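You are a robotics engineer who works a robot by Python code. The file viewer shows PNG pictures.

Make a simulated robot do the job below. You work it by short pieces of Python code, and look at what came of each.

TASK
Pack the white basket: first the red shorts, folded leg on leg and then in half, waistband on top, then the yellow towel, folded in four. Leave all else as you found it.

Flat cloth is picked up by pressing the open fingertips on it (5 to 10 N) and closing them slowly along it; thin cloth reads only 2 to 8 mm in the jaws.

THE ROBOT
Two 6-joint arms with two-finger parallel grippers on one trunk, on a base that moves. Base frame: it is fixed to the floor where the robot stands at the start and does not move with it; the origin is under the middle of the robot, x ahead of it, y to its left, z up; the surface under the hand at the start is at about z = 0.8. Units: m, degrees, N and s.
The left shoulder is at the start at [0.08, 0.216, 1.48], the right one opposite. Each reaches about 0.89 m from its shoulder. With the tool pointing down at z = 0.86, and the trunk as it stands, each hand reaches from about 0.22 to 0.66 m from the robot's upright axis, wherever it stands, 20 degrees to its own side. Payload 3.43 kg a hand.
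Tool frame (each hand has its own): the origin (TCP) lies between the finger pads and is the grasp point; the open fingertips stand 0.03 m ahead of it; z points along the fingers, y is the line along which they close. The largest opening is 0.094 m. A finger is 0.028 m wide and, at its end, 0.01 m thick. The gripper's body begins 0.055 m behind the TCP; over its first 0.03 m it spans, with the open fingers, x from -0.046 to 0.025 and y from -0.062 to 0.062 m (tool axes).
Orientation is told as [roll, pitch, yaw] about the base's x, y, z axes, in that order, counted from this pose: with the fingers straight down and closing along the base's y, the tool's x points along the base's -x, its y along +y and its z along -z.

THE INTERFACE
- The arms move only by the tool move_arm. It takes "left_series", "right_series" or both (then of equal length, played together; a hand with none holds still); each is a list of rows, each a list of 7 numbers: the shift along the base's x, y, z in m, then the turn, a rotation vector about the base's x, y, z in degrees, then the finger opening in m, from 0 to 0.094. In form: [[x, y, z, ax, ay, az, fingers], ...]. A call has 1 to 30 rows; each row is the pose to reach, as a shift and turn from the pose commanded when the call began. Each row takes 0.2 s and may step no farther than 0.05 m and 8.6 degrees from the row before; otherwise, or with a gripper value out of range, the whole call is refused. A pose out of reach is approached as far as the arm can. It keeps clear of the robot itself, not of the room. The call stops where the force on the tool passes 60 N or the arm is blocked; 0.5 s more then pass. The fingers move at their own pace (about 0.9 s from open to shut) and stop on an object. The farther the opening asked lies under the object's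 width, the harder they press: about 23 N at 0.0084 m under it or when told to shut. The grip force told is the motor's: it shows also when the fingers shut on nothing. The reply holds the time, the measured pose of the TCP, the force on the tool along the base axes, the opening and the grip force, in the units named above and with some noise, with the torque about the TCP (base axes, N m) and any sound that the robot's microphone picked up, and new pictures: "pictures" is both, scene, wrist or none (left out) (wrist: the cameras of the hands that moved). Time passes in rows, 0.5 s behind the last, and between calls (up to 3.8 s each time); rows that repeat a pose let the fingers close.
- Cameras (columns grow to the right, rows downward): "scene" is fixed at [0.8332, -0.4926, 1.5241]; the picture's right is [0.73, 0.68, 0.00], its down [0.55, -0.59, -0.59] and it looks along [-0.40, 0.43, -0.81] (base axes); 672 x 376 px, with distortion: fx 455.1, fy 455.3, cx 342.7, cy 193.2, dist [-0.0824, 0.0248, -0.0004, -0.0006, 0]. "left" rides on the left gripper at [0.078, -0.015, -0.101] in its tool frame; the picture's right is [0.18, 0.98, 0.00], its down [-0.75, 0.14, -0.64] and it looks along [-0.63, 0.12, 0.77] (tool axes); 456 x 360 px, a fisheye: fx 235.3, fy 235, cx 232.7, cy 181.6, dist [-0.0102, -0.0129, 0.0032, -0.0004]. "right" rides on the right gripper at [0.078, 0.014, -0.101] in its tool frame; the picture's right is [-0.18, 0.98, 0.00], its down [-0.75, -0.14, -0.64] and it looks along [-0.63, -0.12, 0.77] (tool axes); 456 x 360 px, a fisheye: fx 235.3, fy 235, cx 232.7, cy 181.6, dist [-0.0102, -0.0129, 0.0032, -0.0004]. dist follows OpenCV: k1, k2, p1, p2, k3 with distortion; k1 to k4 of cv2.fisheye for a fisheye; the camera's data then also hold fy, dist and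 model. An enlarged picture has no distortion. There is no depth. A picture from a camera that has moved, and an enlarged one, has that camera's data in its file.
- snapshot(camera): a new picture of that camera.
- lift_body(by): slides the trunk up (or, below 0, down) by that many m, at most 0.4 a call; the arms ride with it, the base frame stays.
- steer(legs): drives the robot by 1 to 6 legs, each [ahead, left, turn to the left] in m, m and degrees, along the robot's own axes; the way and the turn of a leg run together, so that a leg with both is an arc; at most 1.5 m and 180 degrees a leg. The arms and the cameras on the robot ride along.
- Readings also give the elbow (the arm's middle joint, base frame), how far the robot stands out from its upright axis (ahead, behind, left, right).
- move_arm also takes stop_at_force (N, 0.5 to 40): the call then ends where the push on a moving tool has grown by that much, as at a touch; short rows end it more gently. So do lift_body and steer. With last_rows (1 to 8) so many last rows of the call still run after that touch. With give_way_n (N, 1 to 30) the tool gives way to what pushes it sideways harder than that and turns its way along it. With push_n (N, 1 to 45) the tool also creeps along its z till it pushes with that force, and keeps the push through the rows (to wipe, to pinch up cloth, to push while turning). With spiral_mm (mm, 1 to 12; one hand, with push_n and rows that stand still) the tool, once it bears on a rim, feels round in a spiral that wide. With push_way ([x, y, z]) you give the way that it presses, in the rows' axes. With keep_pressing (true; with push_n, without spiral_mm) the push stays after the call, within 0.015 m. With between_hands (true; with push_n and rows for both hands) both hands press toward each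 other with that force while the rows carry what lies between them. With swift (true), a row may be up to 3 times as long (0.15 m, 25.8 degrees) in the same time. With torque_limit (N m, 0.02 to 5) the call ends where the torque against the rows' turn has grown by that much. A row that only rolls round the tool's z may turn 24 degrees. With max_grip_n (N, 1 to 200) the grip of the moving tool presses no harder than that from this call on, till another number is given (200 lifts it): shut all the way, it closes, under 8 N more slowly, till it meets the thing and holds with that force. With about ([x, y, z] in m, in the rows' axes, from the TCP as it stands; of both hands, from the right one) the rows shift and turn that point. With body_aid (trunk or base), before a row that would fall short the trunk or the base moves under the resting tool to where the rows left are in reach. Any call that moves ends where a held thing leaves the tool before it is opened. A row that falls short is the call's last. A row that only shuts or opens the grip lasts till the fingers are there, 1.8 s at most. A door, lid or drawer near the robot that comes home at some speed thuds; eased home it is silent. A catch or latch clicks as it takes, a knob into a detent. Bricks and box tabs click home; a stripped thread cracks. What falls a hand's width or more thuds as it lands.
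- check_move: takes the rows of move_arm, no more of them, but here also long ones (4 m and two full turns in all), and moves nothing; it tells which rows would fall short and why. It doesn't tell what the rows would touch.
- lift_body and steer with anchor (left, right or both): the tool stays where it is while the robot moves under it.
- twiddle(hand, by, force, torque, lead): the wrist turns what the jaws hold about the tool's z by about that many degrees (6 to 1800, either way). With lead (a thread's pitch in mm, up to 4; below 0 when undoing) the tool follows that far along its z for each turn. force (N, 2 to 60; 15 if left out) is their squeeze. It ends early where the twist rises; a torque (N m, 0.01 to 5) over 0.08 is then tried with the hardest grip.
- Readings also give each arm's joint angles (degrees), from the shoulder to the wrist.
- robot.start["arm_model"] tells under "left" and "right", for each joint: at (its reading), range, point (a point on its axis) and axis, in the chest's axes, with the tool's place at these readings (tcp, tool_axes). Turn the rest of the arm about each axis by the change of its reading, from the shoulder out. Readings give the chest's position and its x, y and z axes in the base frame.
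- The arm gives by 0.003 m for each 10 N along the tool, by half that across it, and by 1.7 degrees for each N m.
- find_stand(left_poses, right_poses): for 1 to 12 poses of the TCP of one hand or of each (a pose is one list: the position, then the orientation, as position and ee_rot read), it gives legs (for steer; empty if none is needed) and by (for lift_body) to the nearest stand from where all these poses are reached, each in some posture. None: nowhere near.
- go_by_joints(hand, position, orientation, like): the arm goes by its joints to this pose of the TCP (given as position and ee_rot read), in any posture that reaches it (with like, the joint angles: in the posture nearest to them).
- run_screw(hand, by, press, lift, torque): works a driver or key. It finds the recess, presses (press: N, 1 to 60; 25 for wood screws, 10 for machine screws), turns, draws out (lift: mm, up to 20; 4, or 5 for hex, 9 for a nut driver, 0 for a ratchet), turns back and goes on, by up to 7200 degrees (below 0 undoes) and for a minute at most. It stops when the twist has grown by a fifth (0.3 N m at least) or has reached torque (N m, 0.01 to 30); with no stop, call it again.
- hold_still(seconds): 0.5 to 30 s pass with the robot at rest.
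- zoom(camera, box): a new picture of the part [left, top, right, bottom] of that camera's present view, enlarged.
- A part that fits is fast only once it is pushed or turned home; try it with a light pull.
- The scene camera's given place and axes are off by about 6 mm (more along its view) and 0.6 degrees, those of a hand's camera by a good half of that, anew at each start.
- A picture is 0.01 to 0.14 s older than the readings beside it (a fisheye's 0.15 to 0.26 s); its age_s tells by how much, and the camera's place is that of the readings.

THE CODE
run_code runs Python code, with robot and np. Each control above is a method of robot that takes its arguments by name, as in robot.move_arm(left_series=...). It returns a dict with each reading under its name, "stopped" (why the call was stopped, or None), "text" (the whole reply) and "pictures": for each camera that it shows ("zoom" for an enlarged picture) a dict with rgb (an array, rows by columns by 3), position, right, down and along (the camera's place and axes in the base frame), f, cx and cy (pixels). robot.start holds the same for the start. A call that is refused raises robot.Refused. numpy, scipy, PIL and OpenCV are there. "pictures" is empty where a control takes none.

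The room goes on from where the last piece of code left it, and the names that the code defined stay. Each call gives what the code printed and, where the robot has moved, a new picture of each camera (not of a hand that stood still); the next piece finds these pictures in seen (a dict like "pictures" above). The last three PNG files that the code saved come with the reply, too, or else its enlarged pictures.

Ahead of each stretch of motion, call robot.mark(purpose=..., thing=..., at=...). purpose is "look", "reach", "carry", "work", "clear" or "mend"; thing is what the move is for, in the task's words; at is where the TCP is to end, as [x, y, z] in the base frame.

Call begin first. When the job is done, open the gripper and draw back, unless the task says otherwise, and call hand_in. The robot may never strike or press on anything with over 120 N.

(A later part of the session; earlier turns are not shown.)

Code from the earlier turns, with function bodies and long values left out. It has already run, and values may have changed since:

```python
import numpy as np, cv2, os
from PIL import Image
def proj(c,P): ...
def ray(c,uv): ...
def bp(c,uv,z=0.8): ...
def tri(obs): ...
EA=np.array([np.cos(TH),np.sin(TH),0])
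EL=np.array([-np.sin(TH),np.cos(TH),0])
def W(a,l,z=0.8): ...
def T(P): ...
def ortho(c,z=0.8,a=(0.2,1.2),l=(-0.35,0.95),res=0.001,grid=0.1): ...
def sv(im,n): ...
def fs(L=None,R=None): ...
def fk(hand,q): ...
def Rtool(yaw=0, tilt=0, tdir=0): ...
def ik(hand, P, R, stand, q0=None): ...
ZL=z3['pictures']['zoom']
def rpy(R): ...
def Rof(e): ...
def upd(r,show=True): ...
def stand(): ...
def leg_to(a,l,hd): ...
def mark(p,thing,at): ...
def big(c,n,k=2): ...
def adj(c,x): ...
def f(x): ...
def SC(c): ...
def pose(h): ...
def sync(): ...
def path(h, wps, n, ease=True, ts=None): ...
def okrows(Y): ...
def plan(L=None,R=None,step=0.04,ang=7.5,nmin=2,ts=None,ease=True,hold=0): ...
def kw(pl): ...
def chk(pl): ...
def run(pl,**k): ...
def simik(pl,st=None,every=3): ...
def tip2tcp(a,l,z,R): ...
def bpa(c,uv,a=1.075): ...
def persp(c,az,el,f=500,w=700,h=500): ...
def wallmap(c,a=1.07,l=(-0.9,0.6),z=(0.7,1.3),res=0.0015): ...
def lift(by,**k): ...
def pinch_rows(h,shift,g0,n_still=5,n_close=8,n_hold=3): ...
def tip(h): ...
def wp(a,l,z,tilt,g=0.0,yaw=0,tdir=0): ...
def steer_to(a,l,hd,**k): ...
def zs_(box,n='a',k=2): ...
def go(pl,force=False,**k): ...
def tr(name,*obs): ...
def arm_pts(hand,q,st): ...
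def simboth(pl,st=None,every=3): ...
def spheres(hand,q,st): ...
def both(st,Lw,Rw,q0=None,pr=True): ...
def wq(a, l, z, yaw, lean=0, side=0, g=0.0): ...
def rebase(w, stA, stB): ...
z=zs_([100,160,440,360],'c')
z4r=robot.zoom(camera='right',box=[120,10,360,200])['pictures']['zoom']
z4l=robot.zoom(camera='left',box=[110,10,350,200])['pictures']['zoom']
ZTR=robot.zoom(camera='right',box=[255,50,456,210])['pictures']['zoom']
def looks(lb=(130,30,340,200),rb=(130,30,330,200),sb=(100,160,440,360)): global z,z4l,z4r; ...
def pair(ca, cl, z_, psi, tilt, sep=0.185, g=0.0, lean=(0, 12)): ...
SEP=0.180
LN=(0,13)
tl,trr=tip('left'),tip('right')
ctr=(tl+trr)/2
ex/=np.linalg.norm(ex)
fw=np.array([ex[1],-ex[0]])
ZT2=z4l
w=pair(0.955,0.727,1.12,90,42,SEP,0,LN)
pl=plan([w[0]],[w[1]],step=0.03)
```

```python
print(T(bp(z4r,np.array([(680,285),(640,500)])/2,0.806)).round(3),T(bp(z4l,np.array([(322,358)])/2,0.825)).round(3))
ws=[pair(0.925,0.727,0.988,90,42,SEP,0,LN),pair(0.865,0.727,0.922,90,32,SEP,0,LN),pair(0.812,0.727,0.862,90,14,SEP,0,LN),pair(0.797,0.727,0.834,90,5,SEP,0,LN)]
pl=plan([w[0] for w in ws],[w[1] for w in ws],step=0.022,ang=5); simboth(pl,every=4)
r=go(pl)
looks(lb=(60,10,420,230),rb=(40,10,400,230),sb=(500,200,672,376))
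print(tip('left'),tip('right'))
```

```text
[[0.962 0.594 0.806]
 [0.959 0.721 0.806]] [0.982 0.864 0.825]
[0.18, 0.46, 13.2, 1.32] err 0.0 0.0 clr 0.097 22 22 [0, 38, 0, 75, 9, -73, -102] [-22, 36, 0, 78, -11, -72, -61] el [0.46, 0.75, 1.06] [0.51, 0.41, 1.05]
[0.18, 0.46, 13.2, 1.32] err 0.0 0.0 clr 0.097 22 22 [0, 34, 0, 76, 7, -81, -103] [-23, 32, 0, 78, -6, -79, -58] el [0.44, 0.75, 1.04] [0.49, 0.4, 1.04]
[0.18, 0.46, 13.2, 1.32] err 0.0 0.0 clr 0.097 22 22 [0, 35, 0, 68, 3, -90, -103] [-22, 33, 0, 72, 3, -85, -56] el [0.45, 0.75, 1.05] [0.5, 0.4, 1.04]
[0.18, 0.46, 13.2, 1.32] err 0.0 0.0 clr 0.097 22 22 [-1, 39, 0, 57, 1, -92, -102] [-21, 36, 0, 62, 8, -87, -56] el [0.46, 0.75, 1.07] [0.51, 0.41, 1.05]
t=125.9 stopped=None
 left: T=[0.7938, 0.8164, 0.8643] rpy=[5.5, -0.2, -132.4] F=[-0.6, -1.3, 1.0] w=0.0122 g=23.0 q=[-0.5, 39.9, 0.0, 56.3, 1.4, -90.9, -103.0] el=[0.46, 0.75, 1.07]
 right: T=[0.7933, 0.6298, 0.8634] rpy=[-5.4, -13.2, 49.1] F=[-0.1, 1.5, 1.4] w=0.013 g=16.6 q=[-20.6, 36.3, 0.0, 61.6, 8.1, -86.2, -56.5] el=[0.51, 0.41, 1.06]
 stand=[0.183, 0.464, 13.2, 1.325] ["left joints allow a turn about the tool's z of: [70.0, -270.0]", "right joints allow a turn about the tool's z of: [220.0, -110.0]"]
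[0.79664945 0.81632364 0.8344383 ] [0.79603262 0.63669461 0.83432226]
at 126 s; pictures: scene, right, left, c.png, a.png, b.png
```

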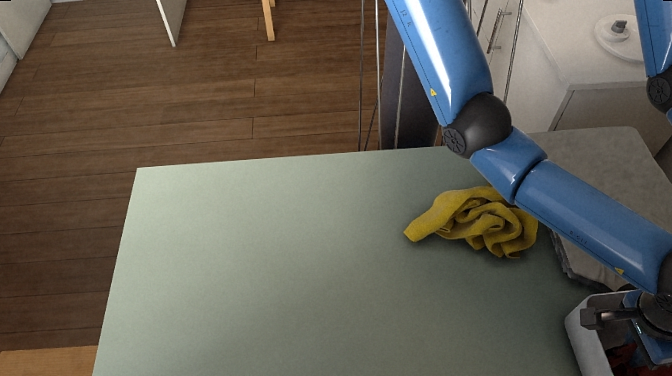

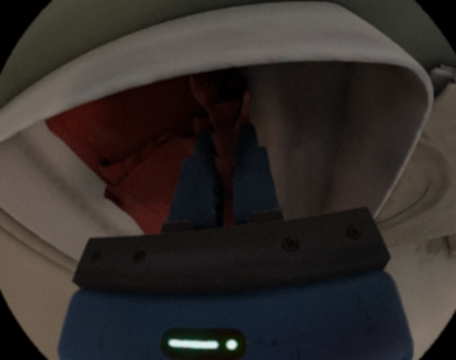

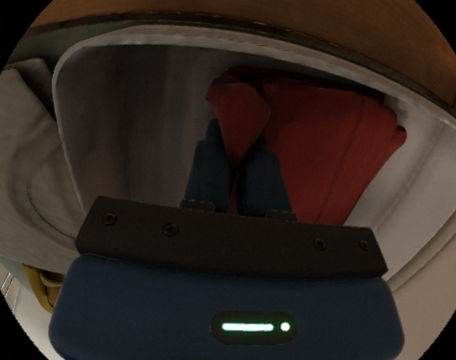

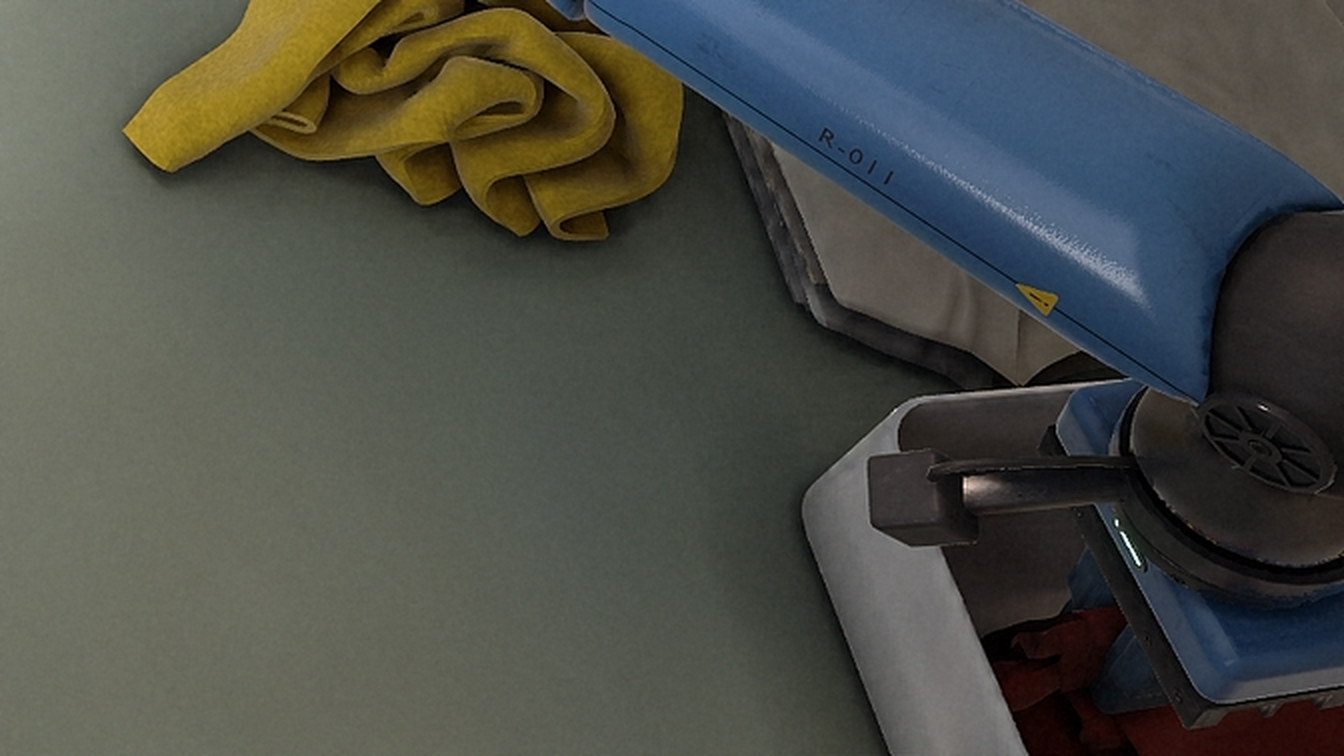

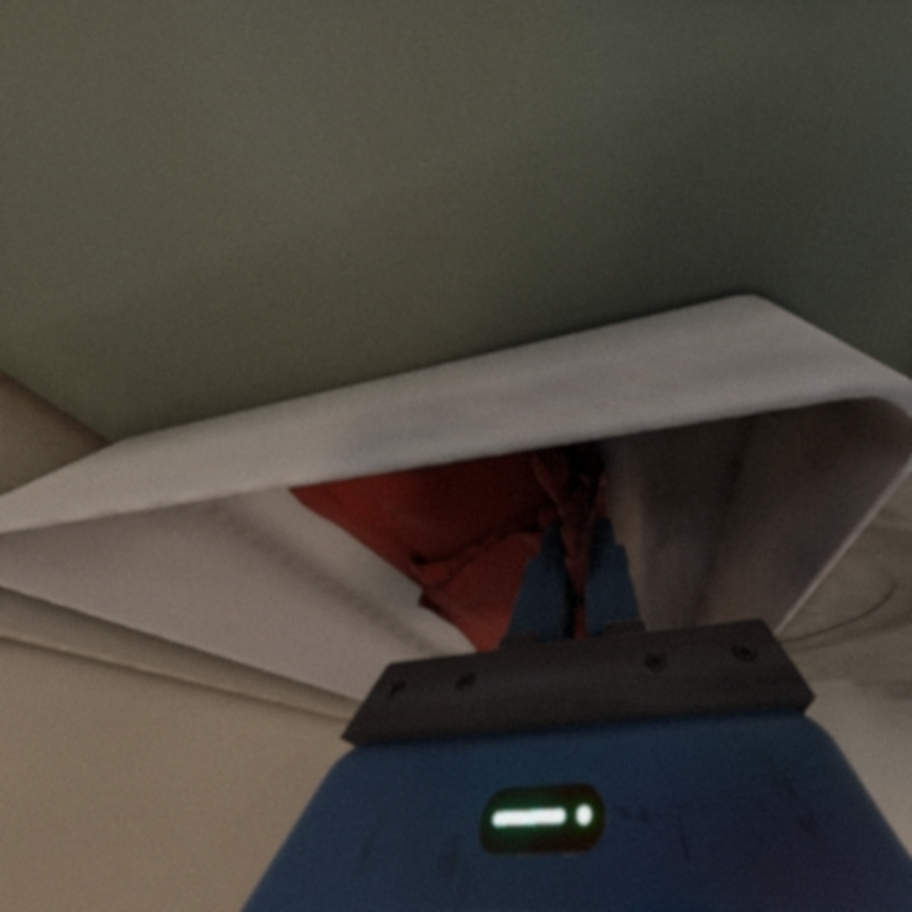

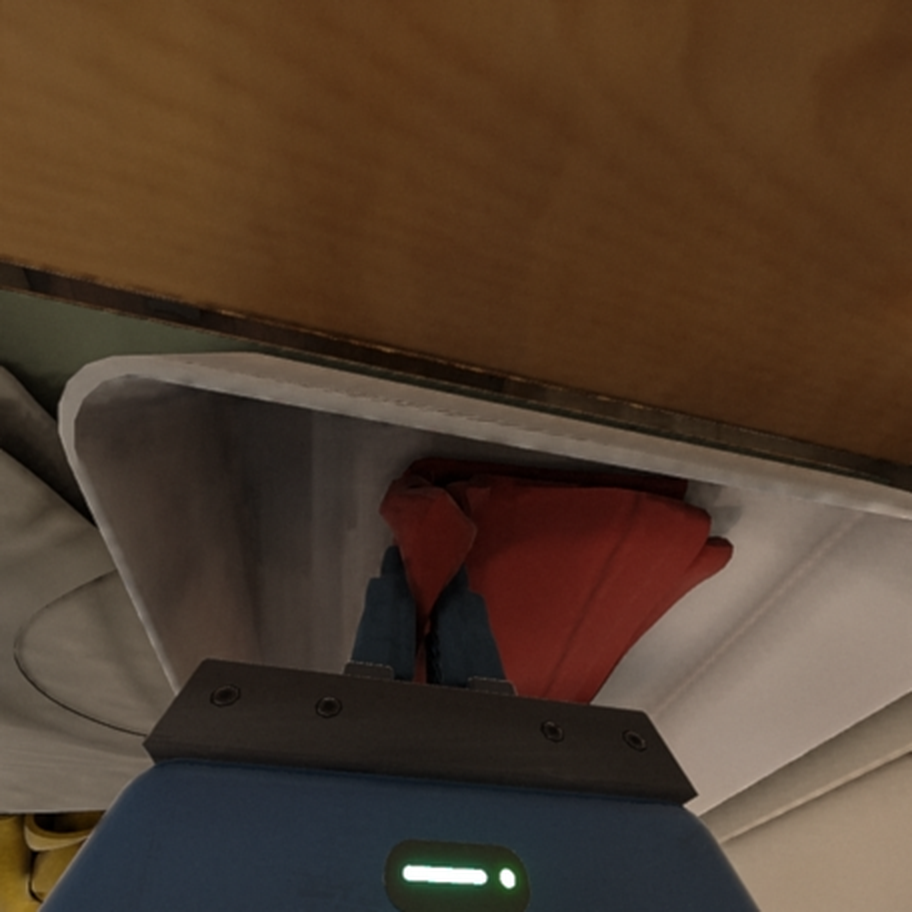

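```python
mark('clear','red shorts',(0.785,0.816,1.06))
ws=[pair(0.793,0.727,0.85,90,6,SEP,0.06,LN),pair(0.787,0.727,0.905,90,8,SEP,0.062,LN)]
pl=plan([w[0] for w in ws],[w[1] for w in ws],step=0.02,ts=[0,0.35,1])
for h in pl:
    pl[h][:,6]=np.maximum(pl[h][:,6],0.058)
    pl[h]=np.vstack([[0,0,0,0,0,0,0.055],pl[h]])
r=go(pl)
r=lift(0.135)
looks(lb=(120,10,400,230),rb=(60,10,340,230),sb=(500,200,672,376))
a=ortho(z4r,z=0.82,a=(0.68,1.08),l=(0.52,0.92),res=0.0007,grid=0.05); b=ortho(z4l,z=0.82,a=(0.68,1.08),l=(0.52,0.92),res=0.0007,grid=0.05)
sv(np.hstack([b,a]),'c')
```

```text
t=128.5 stopped=None
 left: T=[0.783, 0.8167, 0.9336] rpy=[7.9, -0.1, -132.3] F=[1.6, -0.8, -1.4] w=0.0612 g=0.2 q=[-0.1, 37.7, 0.0, 72.7, 2.0, -102.7, -102.9] el=[0.45, 0.75, 1.06]
 right: T=[0.783, 0.6304, 0.9329] rpy=[-8.2, -12.8, 49.7] F=[-2.8, -0.9, -0.4] w=0.0607 g=0.0 q=[-21.9, 35.2, 0.0, 76.1, 6.1, -97.3, -54.3] el=[0.5, 0.41, 1.05]
 stand=[0.183, 0.464, 13.2, 1.325] ["left joints allow a turn about the tool's z of: [70.0, -270.0]", "right joints allow a turn about the tool's z of: [220.0, -110.0]"]
t=130.8 stopped=None
 left: T=[0.7829, 0.8164, 1.0673] rpy=[8.1, 0.0, -132.3] F=[0.1, -0.3, -0.8] w=0.0612 g=0.1 q=[-0.1, 37.5, 0.0, 72.9, 2.0, -102.5, -102.8] el=[0.45, 0.75, 1.2]
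 right: T=[0.7827, 0.6302, 1.0678] rpy=[-8.2, -12.8, 49.7] F=[-1.6, -2.8, -0.1] w=0.0607 g=0.0 q=[-21.9, 35.1, 0.0, 76.4, 6.1, -97.4, -54.2] el=[0.5, 0.41, 1.18]
 stand=[0.183, 0.464, 13.2, 1.46] []
at 131 s; pictures: scene, right, left, a.png, b.png, c.png
```

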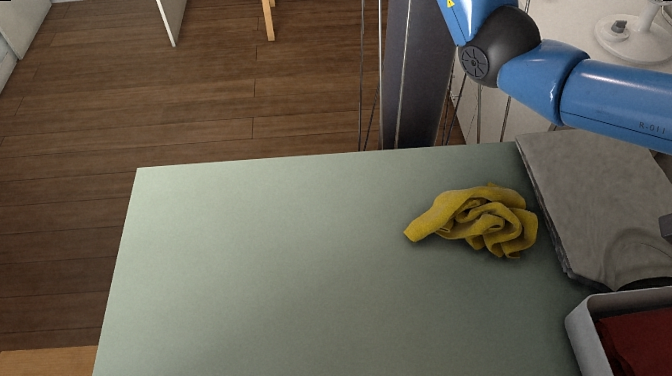

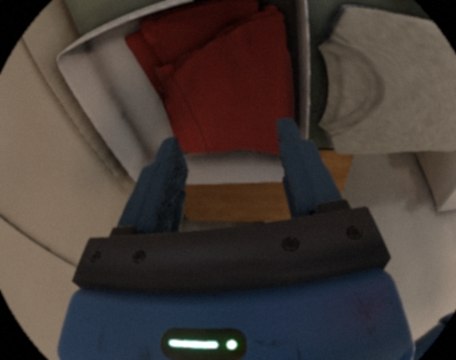

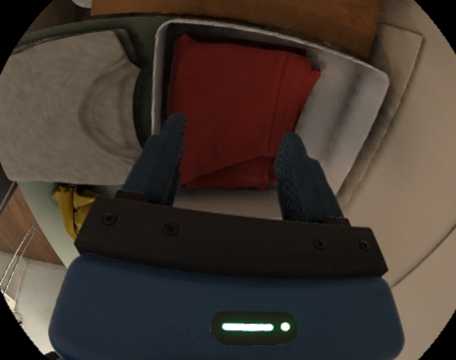

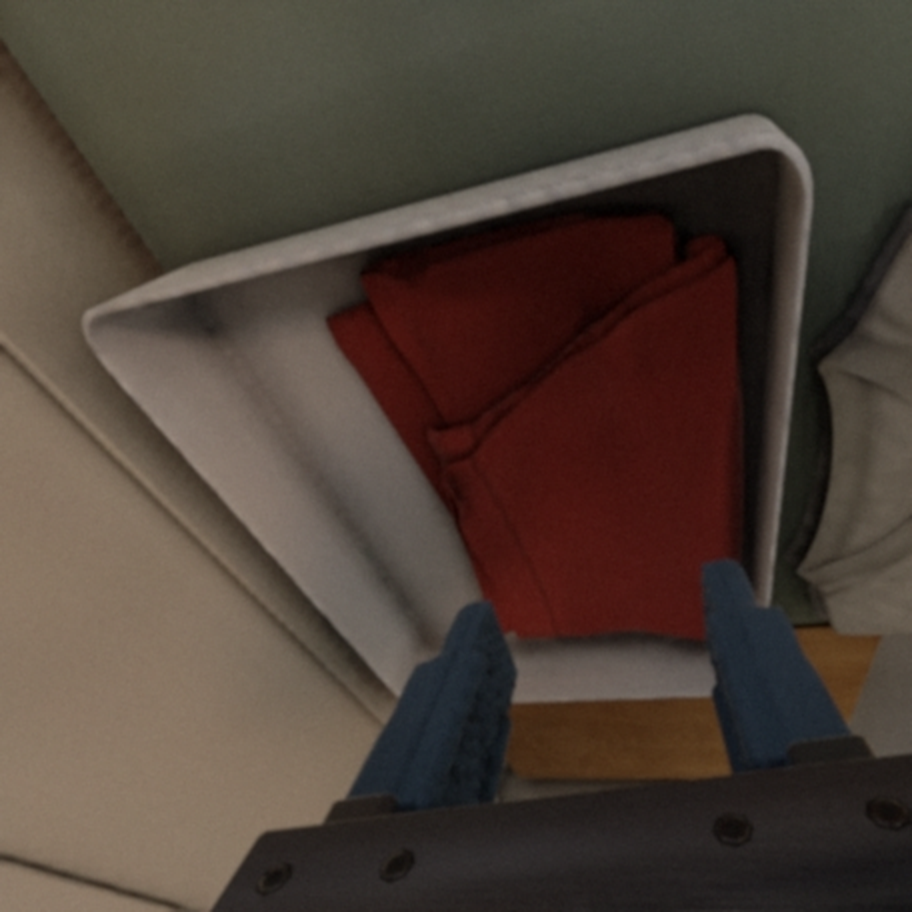

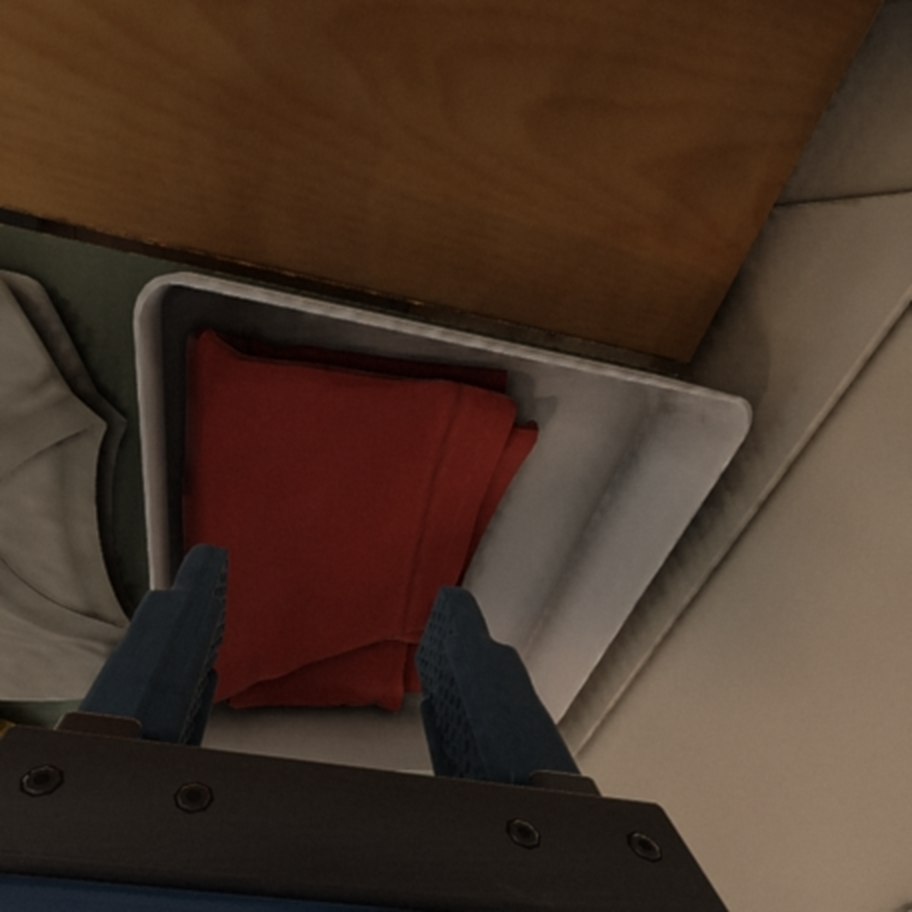

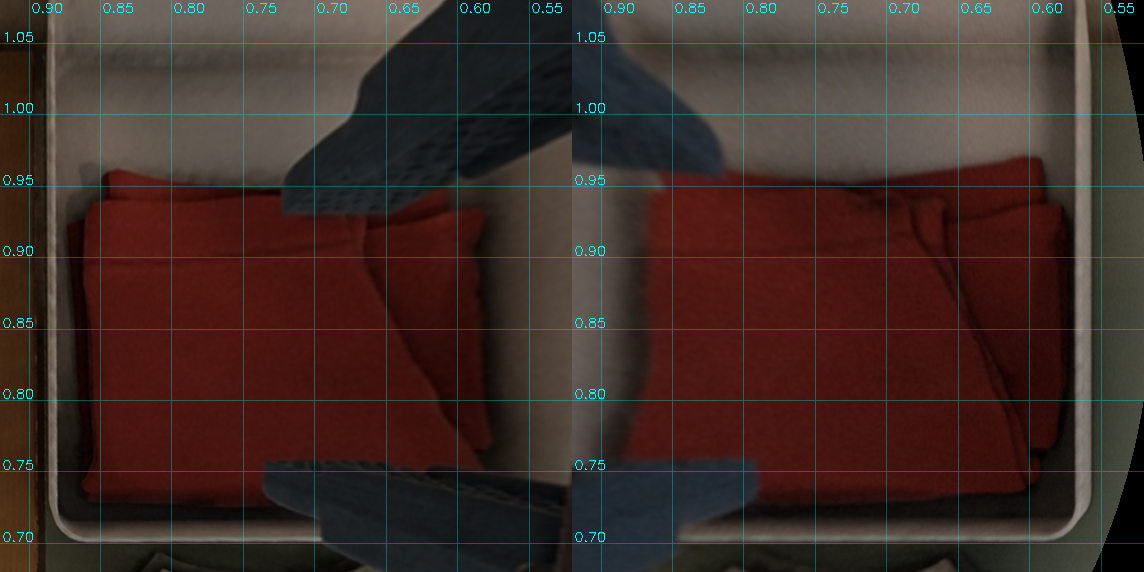

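```python
zt1=zs_([398,175,478,265],'a'); zt2=zs_([455,175,545,265],'b')
def crop(c,box,k,n):
    im=Image.fromarray(c['rgb']).crop(box); im=im.resize((im.width*k,im.height*k),Image.LANCZOS); 
    a=np.clip((np.asarray(im)/255.)**0.7*255,0,255).astype(np.uint8); sv(a,n); return a
A=crop(ZTR,(50,270,340,440),4,'t'); B=crop(ZT2,(0,290,130,400),6,'t2')
H=max(A.shape[0],B.shape[0]); sv(np.hstack([np.pad(x,((0,H-x.shape[0]),(0,0),(0,0))) for x in (A,B)]),'c')
```

```text
at 131 s; pictures: t.png, t2.png, c.png
```

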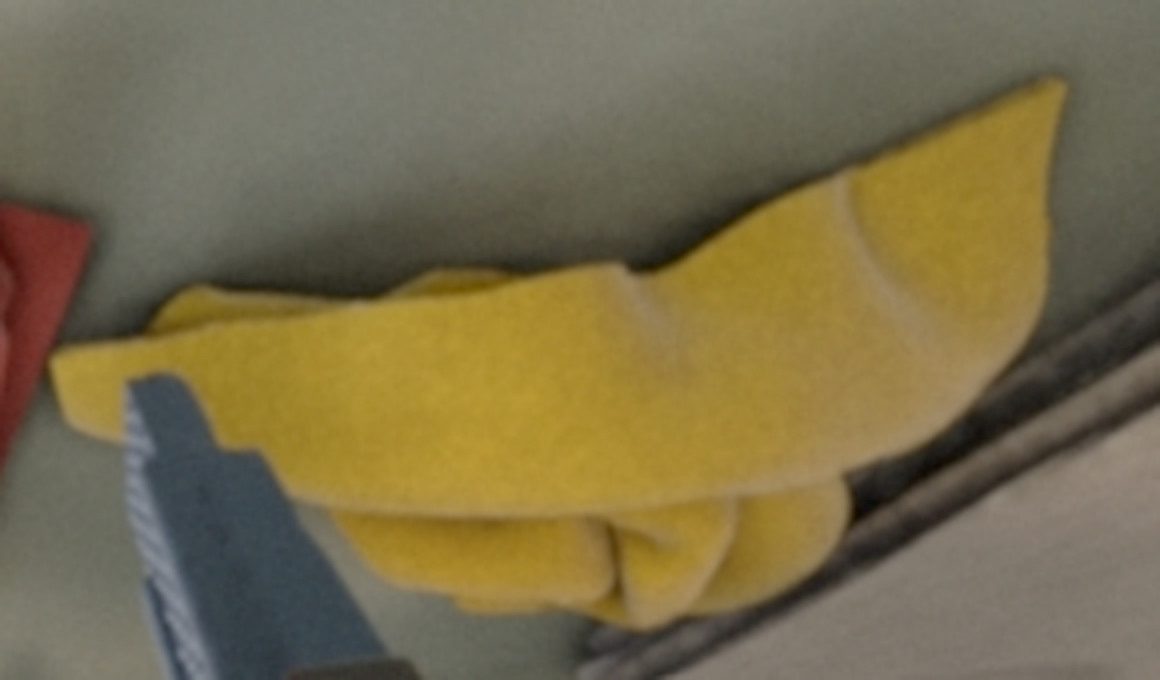

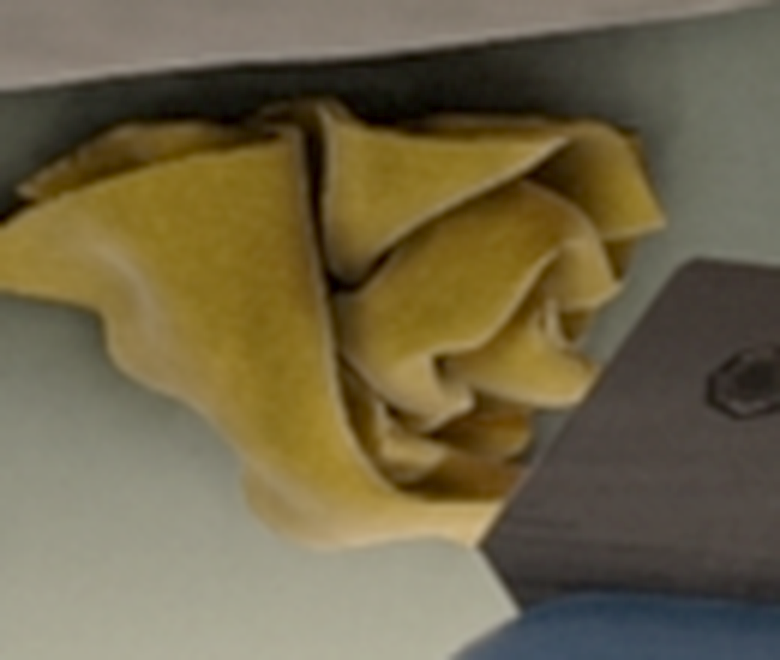

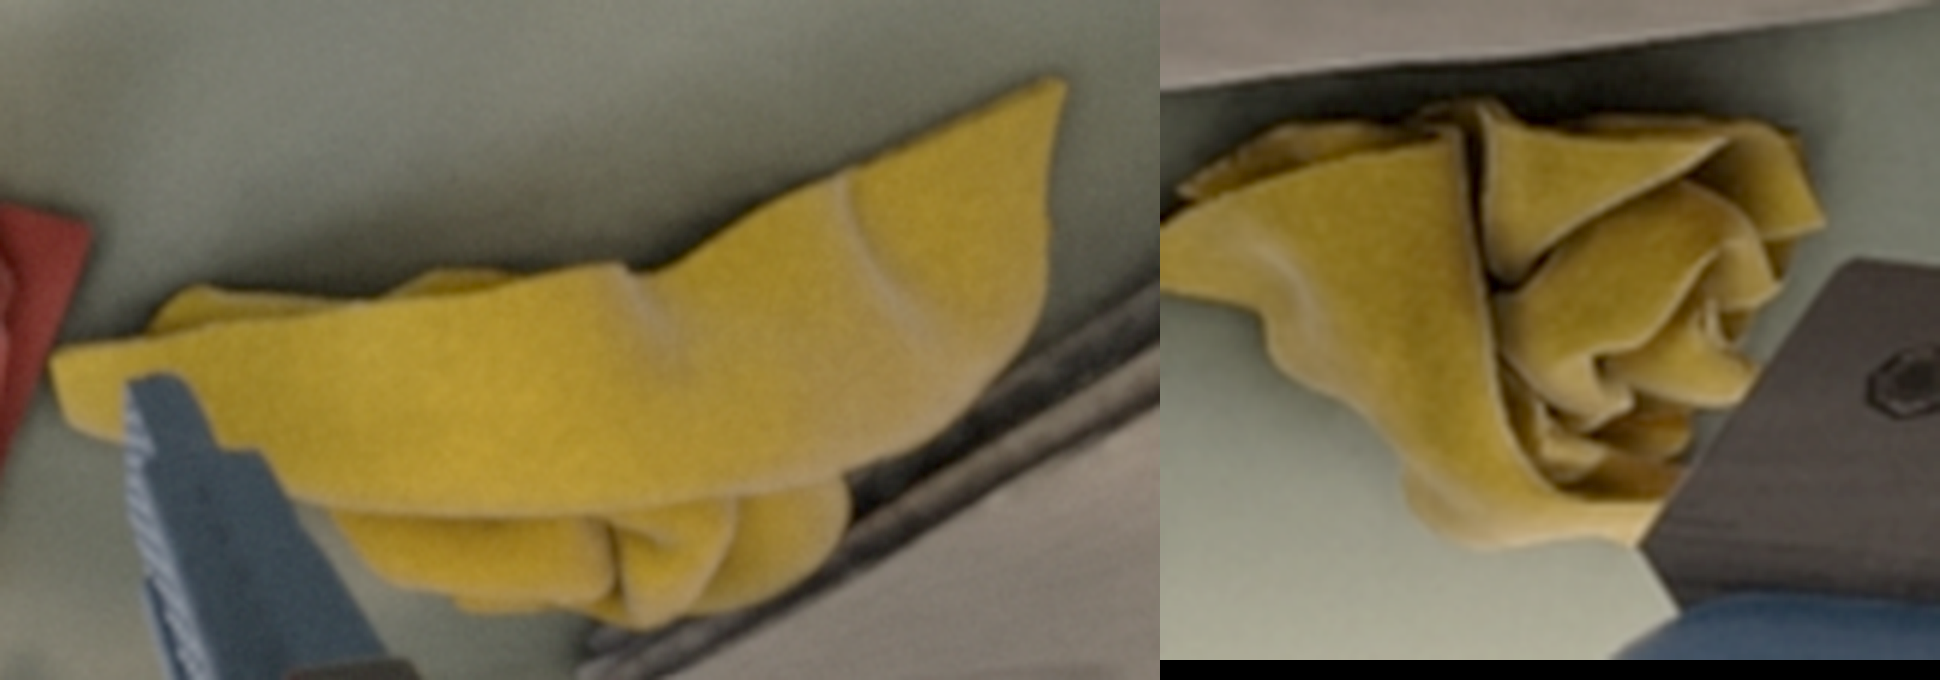

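```python
for c,n in ((zt1,'a'),(zt2,'b')):
    im=Image.fromarray(c['rgb']); im=im.resize((im.width*2,im.height*2),Image.LANCZOS); sv(np.clip((np.asarray(im)/255.)**0.7*255,0,255).astype(np.uint8),n)
im=Image.fromarray(ZL['rgb']).crop((80,100,440,400)); im=im.resize((im.width*3,im.height*3),Image.LANCZOS); sv(np.clip((np.asarray(im)/255.)**0.7*255,0,255).astype(np.uint8),'c')
```

```text
at 131 s; pictures: a.png, b.png, c.png
```

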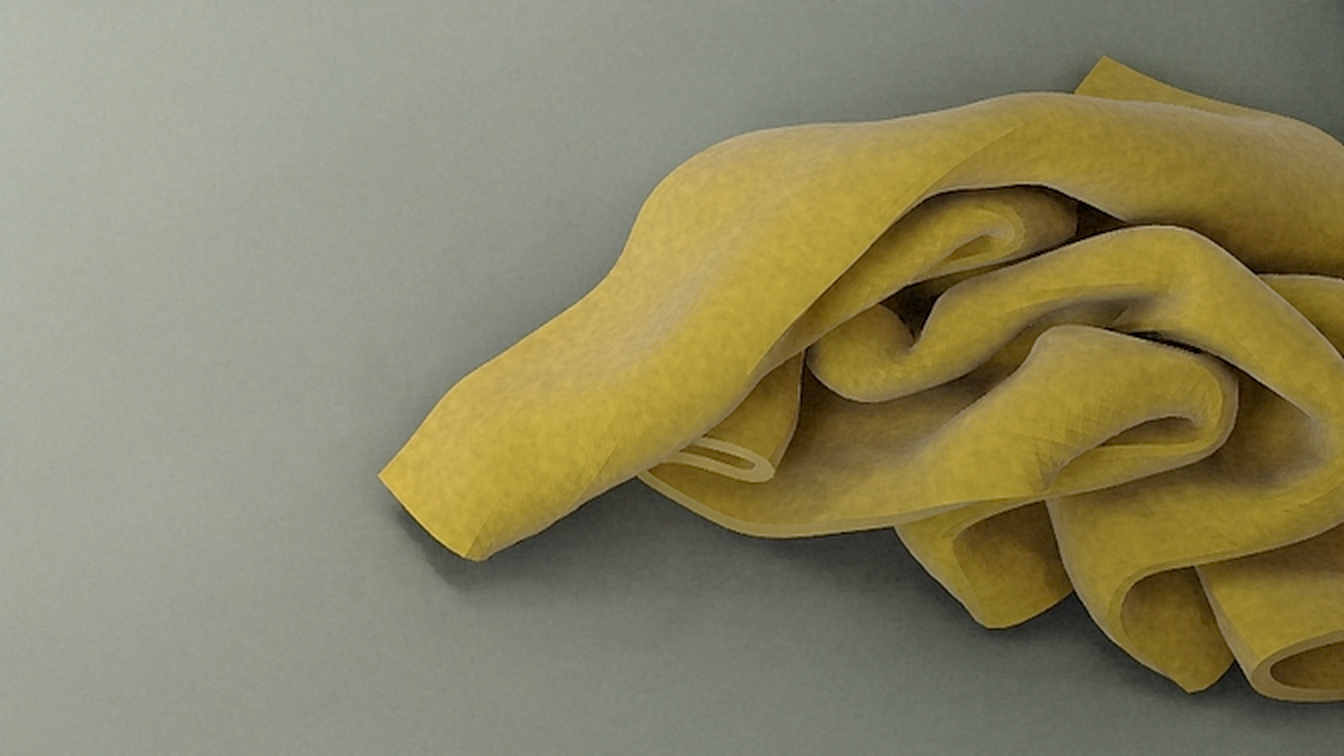

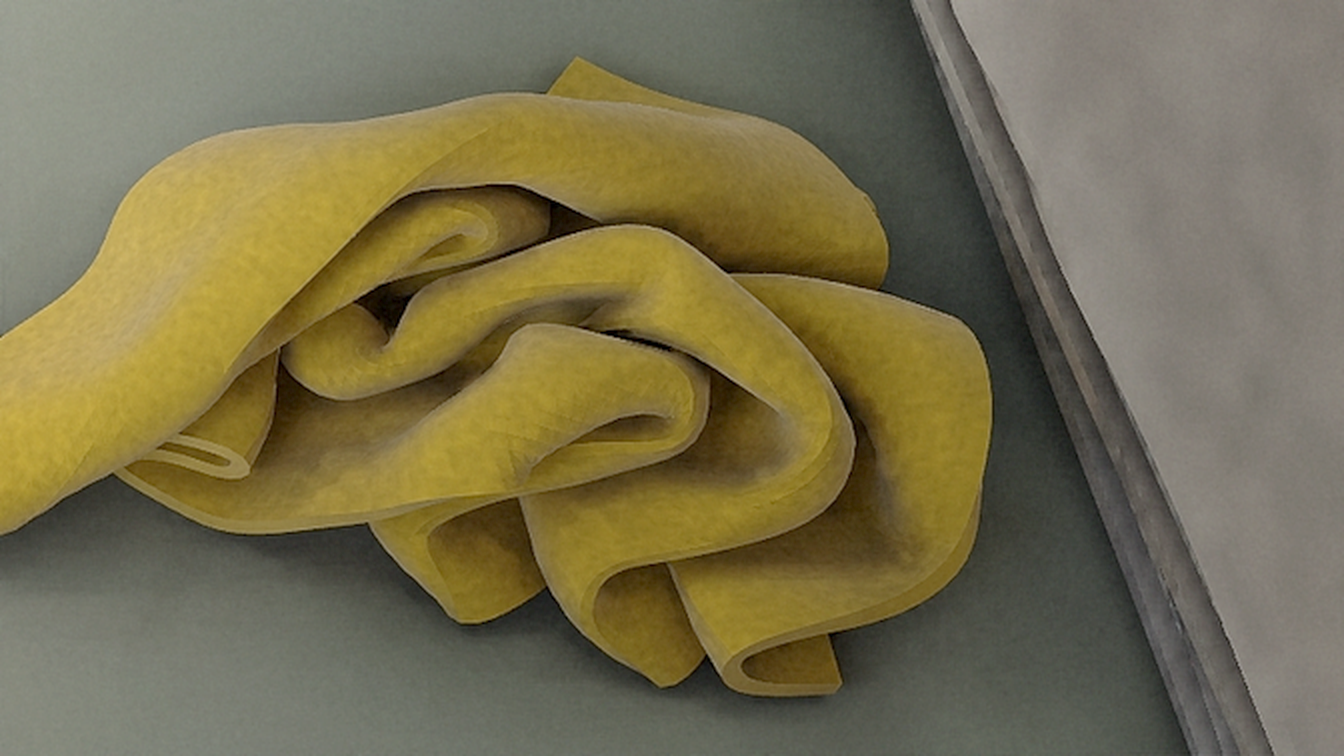

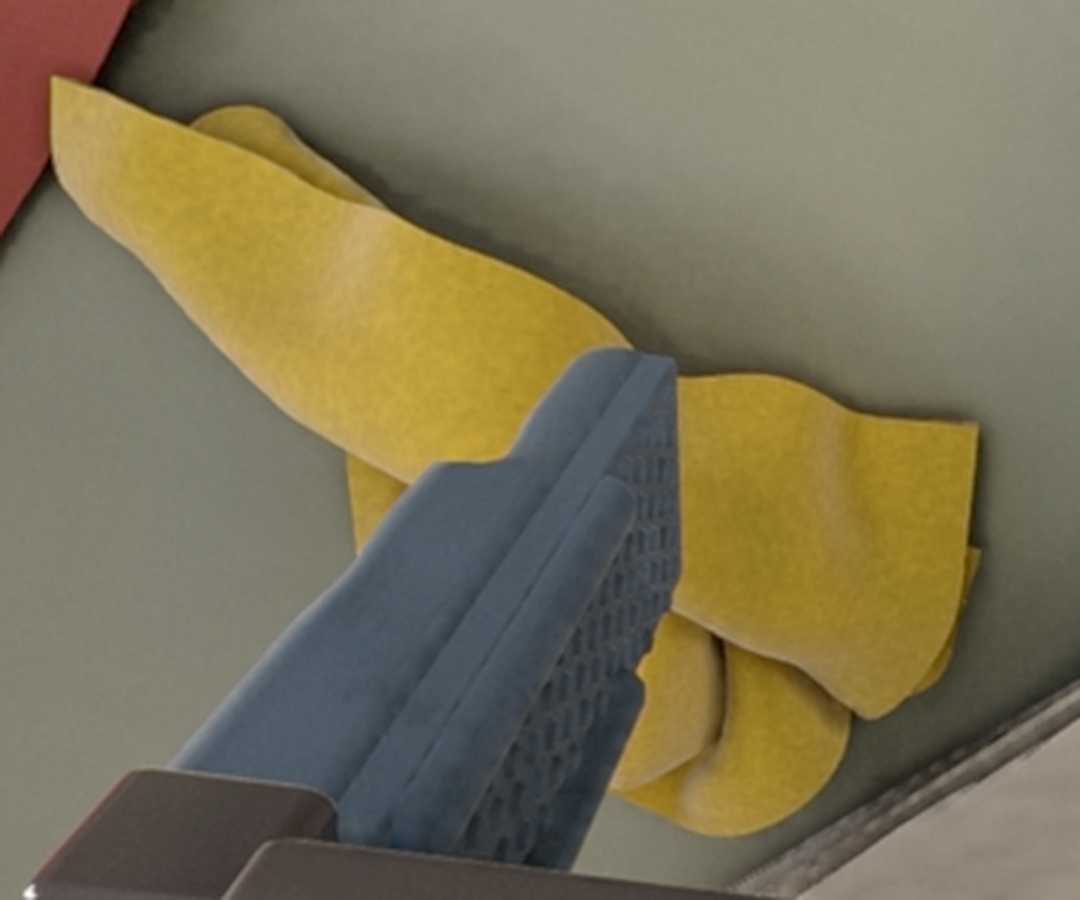

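```python
P1=tr('C1',(zt1,(379,474)),(ZL,(195,250)),(ZTR,(126,717)))
P2=tr('C2',(zt2,(576,57)),(ZL,(811,482)),(ZTR,(634,579)))
mark('reach','yellow towel, two corners',(0.445,0.515,0.835))
r=steer_to(0.0,0.36,0)
pl=plan([wq(0.445,0.515,0.885,-80,0,0,0.05)],[wq(0.537,0.333,0.885,155,0,0,0.045)])
simboth(pl,every=4)
r=go(pl)
looks(lb=(140,20,360,200),rb=(130,20,330,200),sb=(380,150,560,290))
```

```text
C1 [0.5316 0.3183 0.8094] [[3.0, 1.4], [-1.1, -4.0], [0.2, 1.0]]
C2 [0.4266 0.5102 0.8035] [[1.4, -3.0], [-0.0, 0.6], [-10316.8, -10289.2]]
leg [ -0.194  -0.082 -13.2  ]
t=133.0 stopped=None
 left: T=[0.6646, 0.5641, 1.0704] rpy=[8.2, 0.1, -145.5] F=[1.1, -0.1, -2.1] w=0.0612 g=0.0 q=[0.0, 37.5, 0.0, 73.1, 2.0, -102.7, -102.9] el=[0.33, 0.57, 1.2]
 right: T=[0.6222, 0.3823, 1.0697] rpy=[-8.3, -12.9, 36.5] F=[-2.1, 1.1, 0.5] w=0.0607 g=0.0 q=[-21.9, 35.1, 0.0, 76.4, 6.1, -97.5, -54.2] el=[0.3, 0.23, 1.18]
 stand=[-0.002, 0.36, -0.3, 1.46] []
[-0.0, 0.36, -0.3, 1.46] err 0.0 0.0 clr 0.089 22 22 [-2, 28, 0, 83, 1, -105, -96] [-21, 32, 0, 76, 7, -98, -74] el [0.28, 0.57, 1.16] [0.28, 0.22, 1.17]
[-0.0, 0.36, -0.3, 1.46] err 0.0 0.0 clr 0.088 22 22 [-5, 15, 0, 93, 0, -105, -85] [-21, 28, 0, 73, 5, -97, -102] el [0.21, 0.56, 1.12] [0.27, 0.22, 1.16]
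[-0.0, 0.36, -0.3, 1.46] err 0.0 0.0 clr 0.088 17 17 [-8, 5, 0, 97, 0, -102, -74] [-22, 25, 0, 70, 1, -94, -126] el [0.15, 0.57, 1.1] [0.25, 0.21, 1.15]
[-0.0, 0.36, -0.3, 1.46] err 0.0 0.0 clr 0.088 17 17 [-9, 2, 0, 98, 0, -100, -71] [-23, 24, 0, 69, 0, -93, -133] el [0.13, 0.57, 1.1] [0.24, 0.21, 1.14]
t=137.0 stopped=None
 left: T=[0.4468, 0.5166, 0.9138] rpy=[-0.2, -0.1, -122.2] F=[1.7, -1.1, -0.5] w=0.0492 g=0.1 q=[-8.6, 2.8, 0.0, 97.4, 0.1, -100.3, -71.5] el=[0.13, 0.57, 1.1]
 right: T=[0.5391, 0.3335, 0.9142] rpy=[0.1, -0.1, 112.9] F=[-2.4, 0.0, -0.4] w=0.0449 g=0.0 q=[-22.6, 24.0, 0.0, 68.4, 0.0, -92.5, -132.4] el=[0.25, 0.21, 1.14]
 stand=[-0.002, 0.36, -0.2, 1.46] ["left joints allow a turn about the tool's z of: [100.0, -240.0]", "right joints allow a turn about the tool's z of: [300.0, -40.0]"]
at 137 s; pictures: scene, right, left, c.png, a.png, b.png
```

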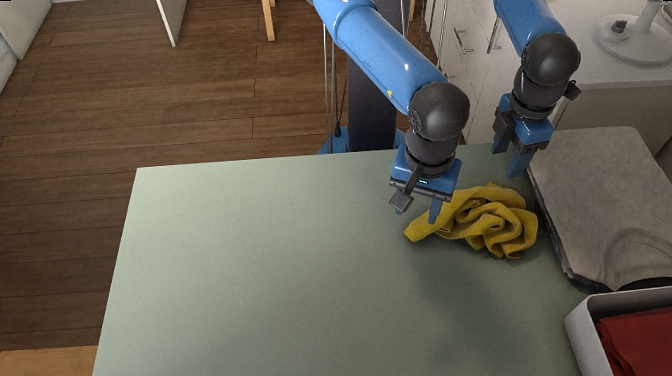

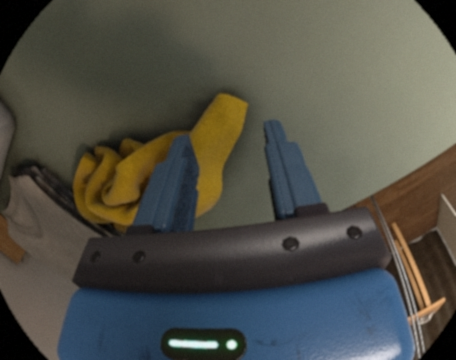

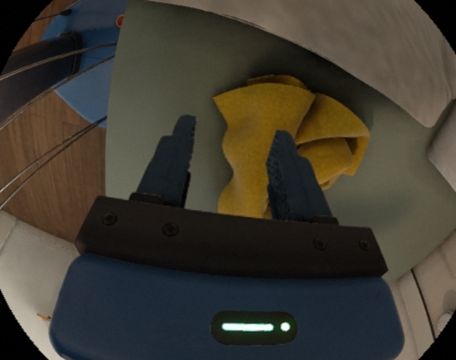

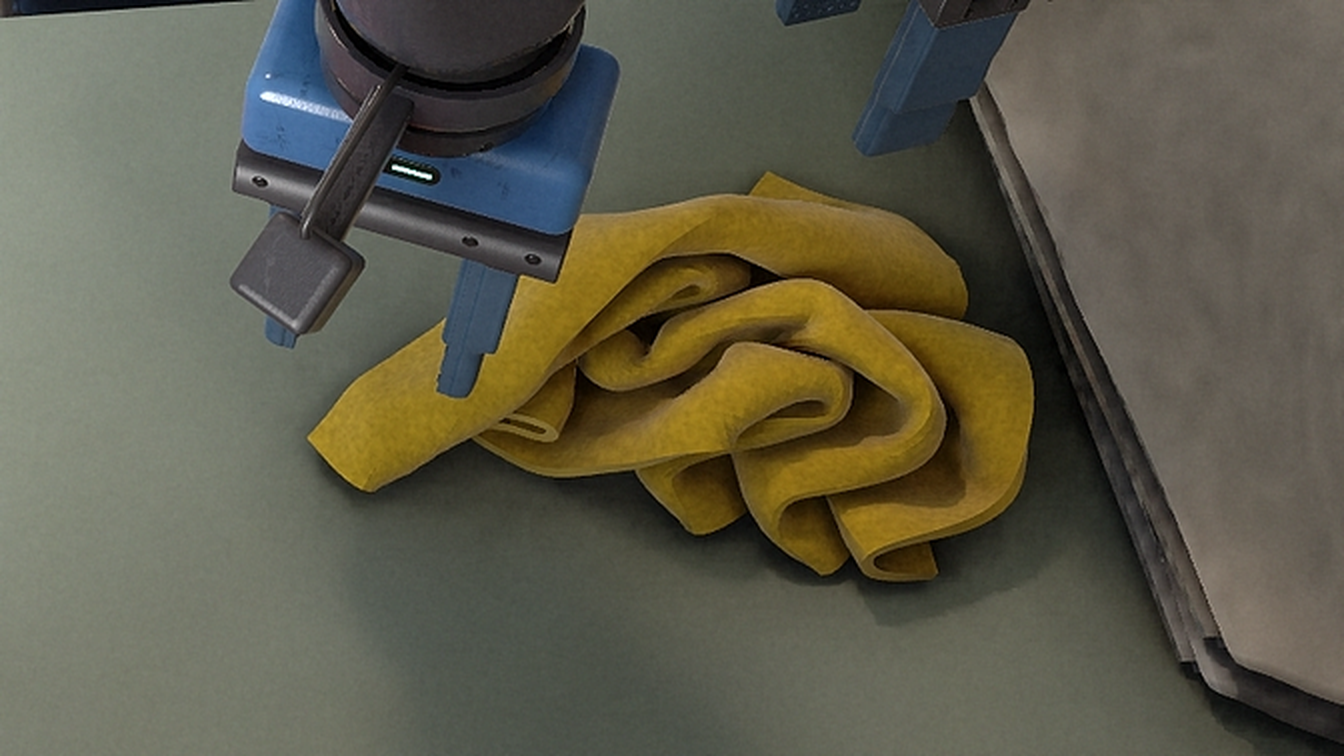

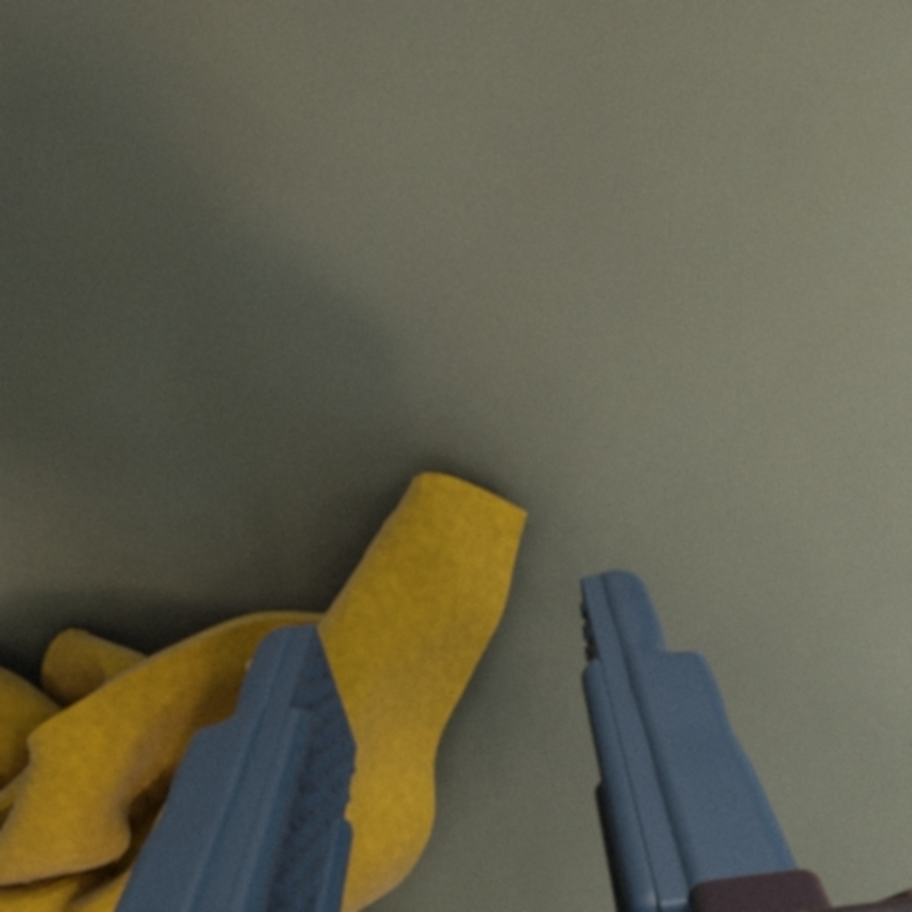

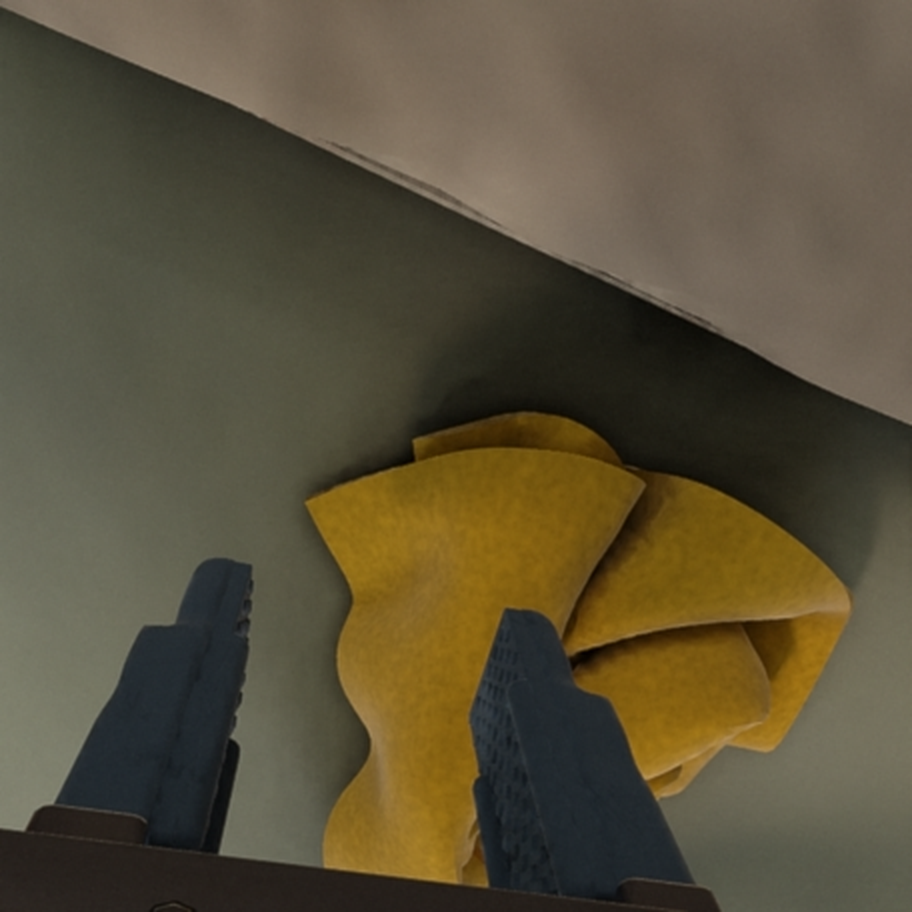

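```python
print(T(bp(z4r,(263,256),0.809)).round(4),T(bp(z4l,[(152.5,251),(206.5,220),(176,300)],0.804)).round(4))
a=ortho(z4r,z=0.81,a=(0.46,0.62),l=(0.27,0.43),res=0.0003,grid=0.02); b=ortho(z4l,z=0.806,a=(0.39,0.55),l=(0.43,0.59),res=0.0003,grid=0.02)
sv(np.hstack([b[:533],a[:533]]),'a')
```

```text
[0.5302 0.3214 0.809 ] [[0.4279 0.5148 0.804 ]
 [0.4509 0.5415 0.804 ]
 [0.4513 0.4902 0.804 ]]
at 137 s; pictures: a.png
```

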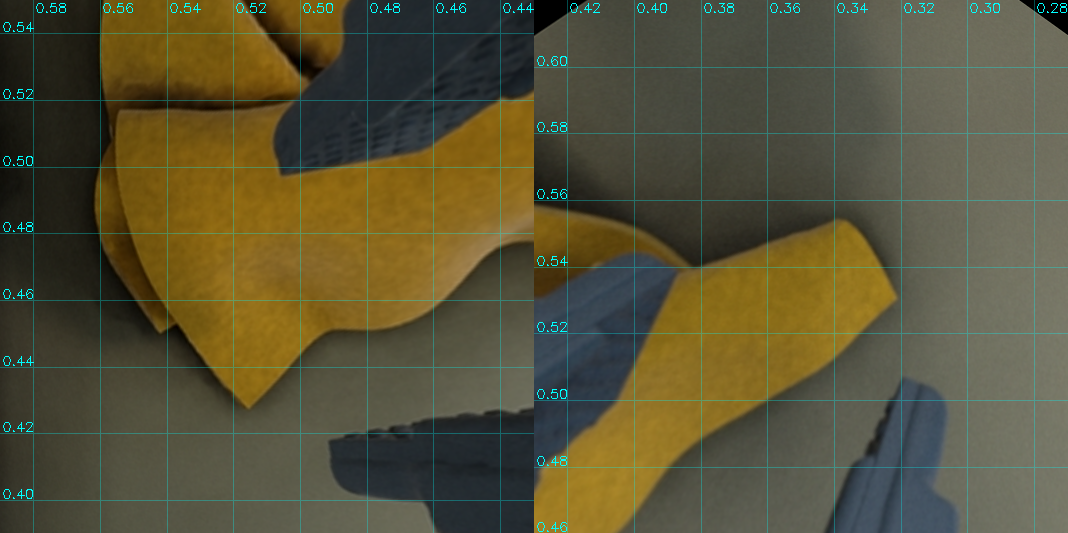

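```python
pl=plan([wq(0.442,0.511,0.808,-84,0,0,0.042)],[wq(0.532,0.334,0.808,163,0,0,0.043)],step=0.02)
r=go(pl)
mark('work','yellow towel, pinch corners',(0.447,0.511,0.832))
pl={'left':pinch_rows('left',0.005*EA,0.042,3,7,3),'right':pinch_rows('right',0.004*EL,0.043,3,7,3)}
r=run(pl,push_n=6,push_way=[0,0,-1])
looks(lb=(140,20,360,200),rb=(130,20,330,200),sb=(380,150,560,290))
```

```text
t=138.8 stopped=None
 left: T=[0.4445, 0.5123, 0.84] rpy=[0.7, -0.1, -126.1] F=[1.4, 2.0, 10.0] w=0.0429 g=0.1 q=[-9.4, 2.8, 0.0, 84.0, -0.1, -86.1, -74.6] el=[0.13, 0.56, 1.1]
 right: T=[0.5332, 0.3348, 0.8378] rpy=[0.1, 0.1, 120.9] F=[-0.9, -1.0, 1.8] w=0.0418 g=0.3 q=[-23.0, 26.5, 0.0, 50.2, -0.2, -76.7, -139.9] el=[0.26, 0.22, 1.15]
 stand=[-0.002, 0.36, -0.2, 1.46] ["left joints allow a turn about the tool's z of: [90.0, -240.0]", "right joints allow a turn about the tool's z of: [310.0, -30.0]"]
t=148.7 stopped=None
 left: T=[0.4481, 0.512, 0.8341] rpy=[0.1, -0.4, -126.1] F=[-1.8, -0.1, 5.5] w=0.0 g=13.3 q=[-9.1, 3.9, 0.0, 81.6, 0.4, -85.3, -75.1] el=[0.14, 0.56, 1.1]
 right: T=[0.5336, 0.3385, 0.8358] rpy=[0.0, 0.1, 121.2] F=[-1.6, -1.5, 6.0] w=0.0085 g=4.9 q=[-23.4, 27.2, 0.0, 48.6, 0.0, -75.8, -139.9] el=[0.26, 0.22, 1.15]
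 stand=[-0.002, 0.36, -0.2, 1.46] ["left joints allow a turn about the tool's z of: [90.0, -240.0]", "right joints allow a turn about the tool's z of: [310.0, -30.0]"]
 resync left 0.0042
 resync right 0.0028
at 149 s; pictures: scene, right, left, c.png, a.png, b.png
```

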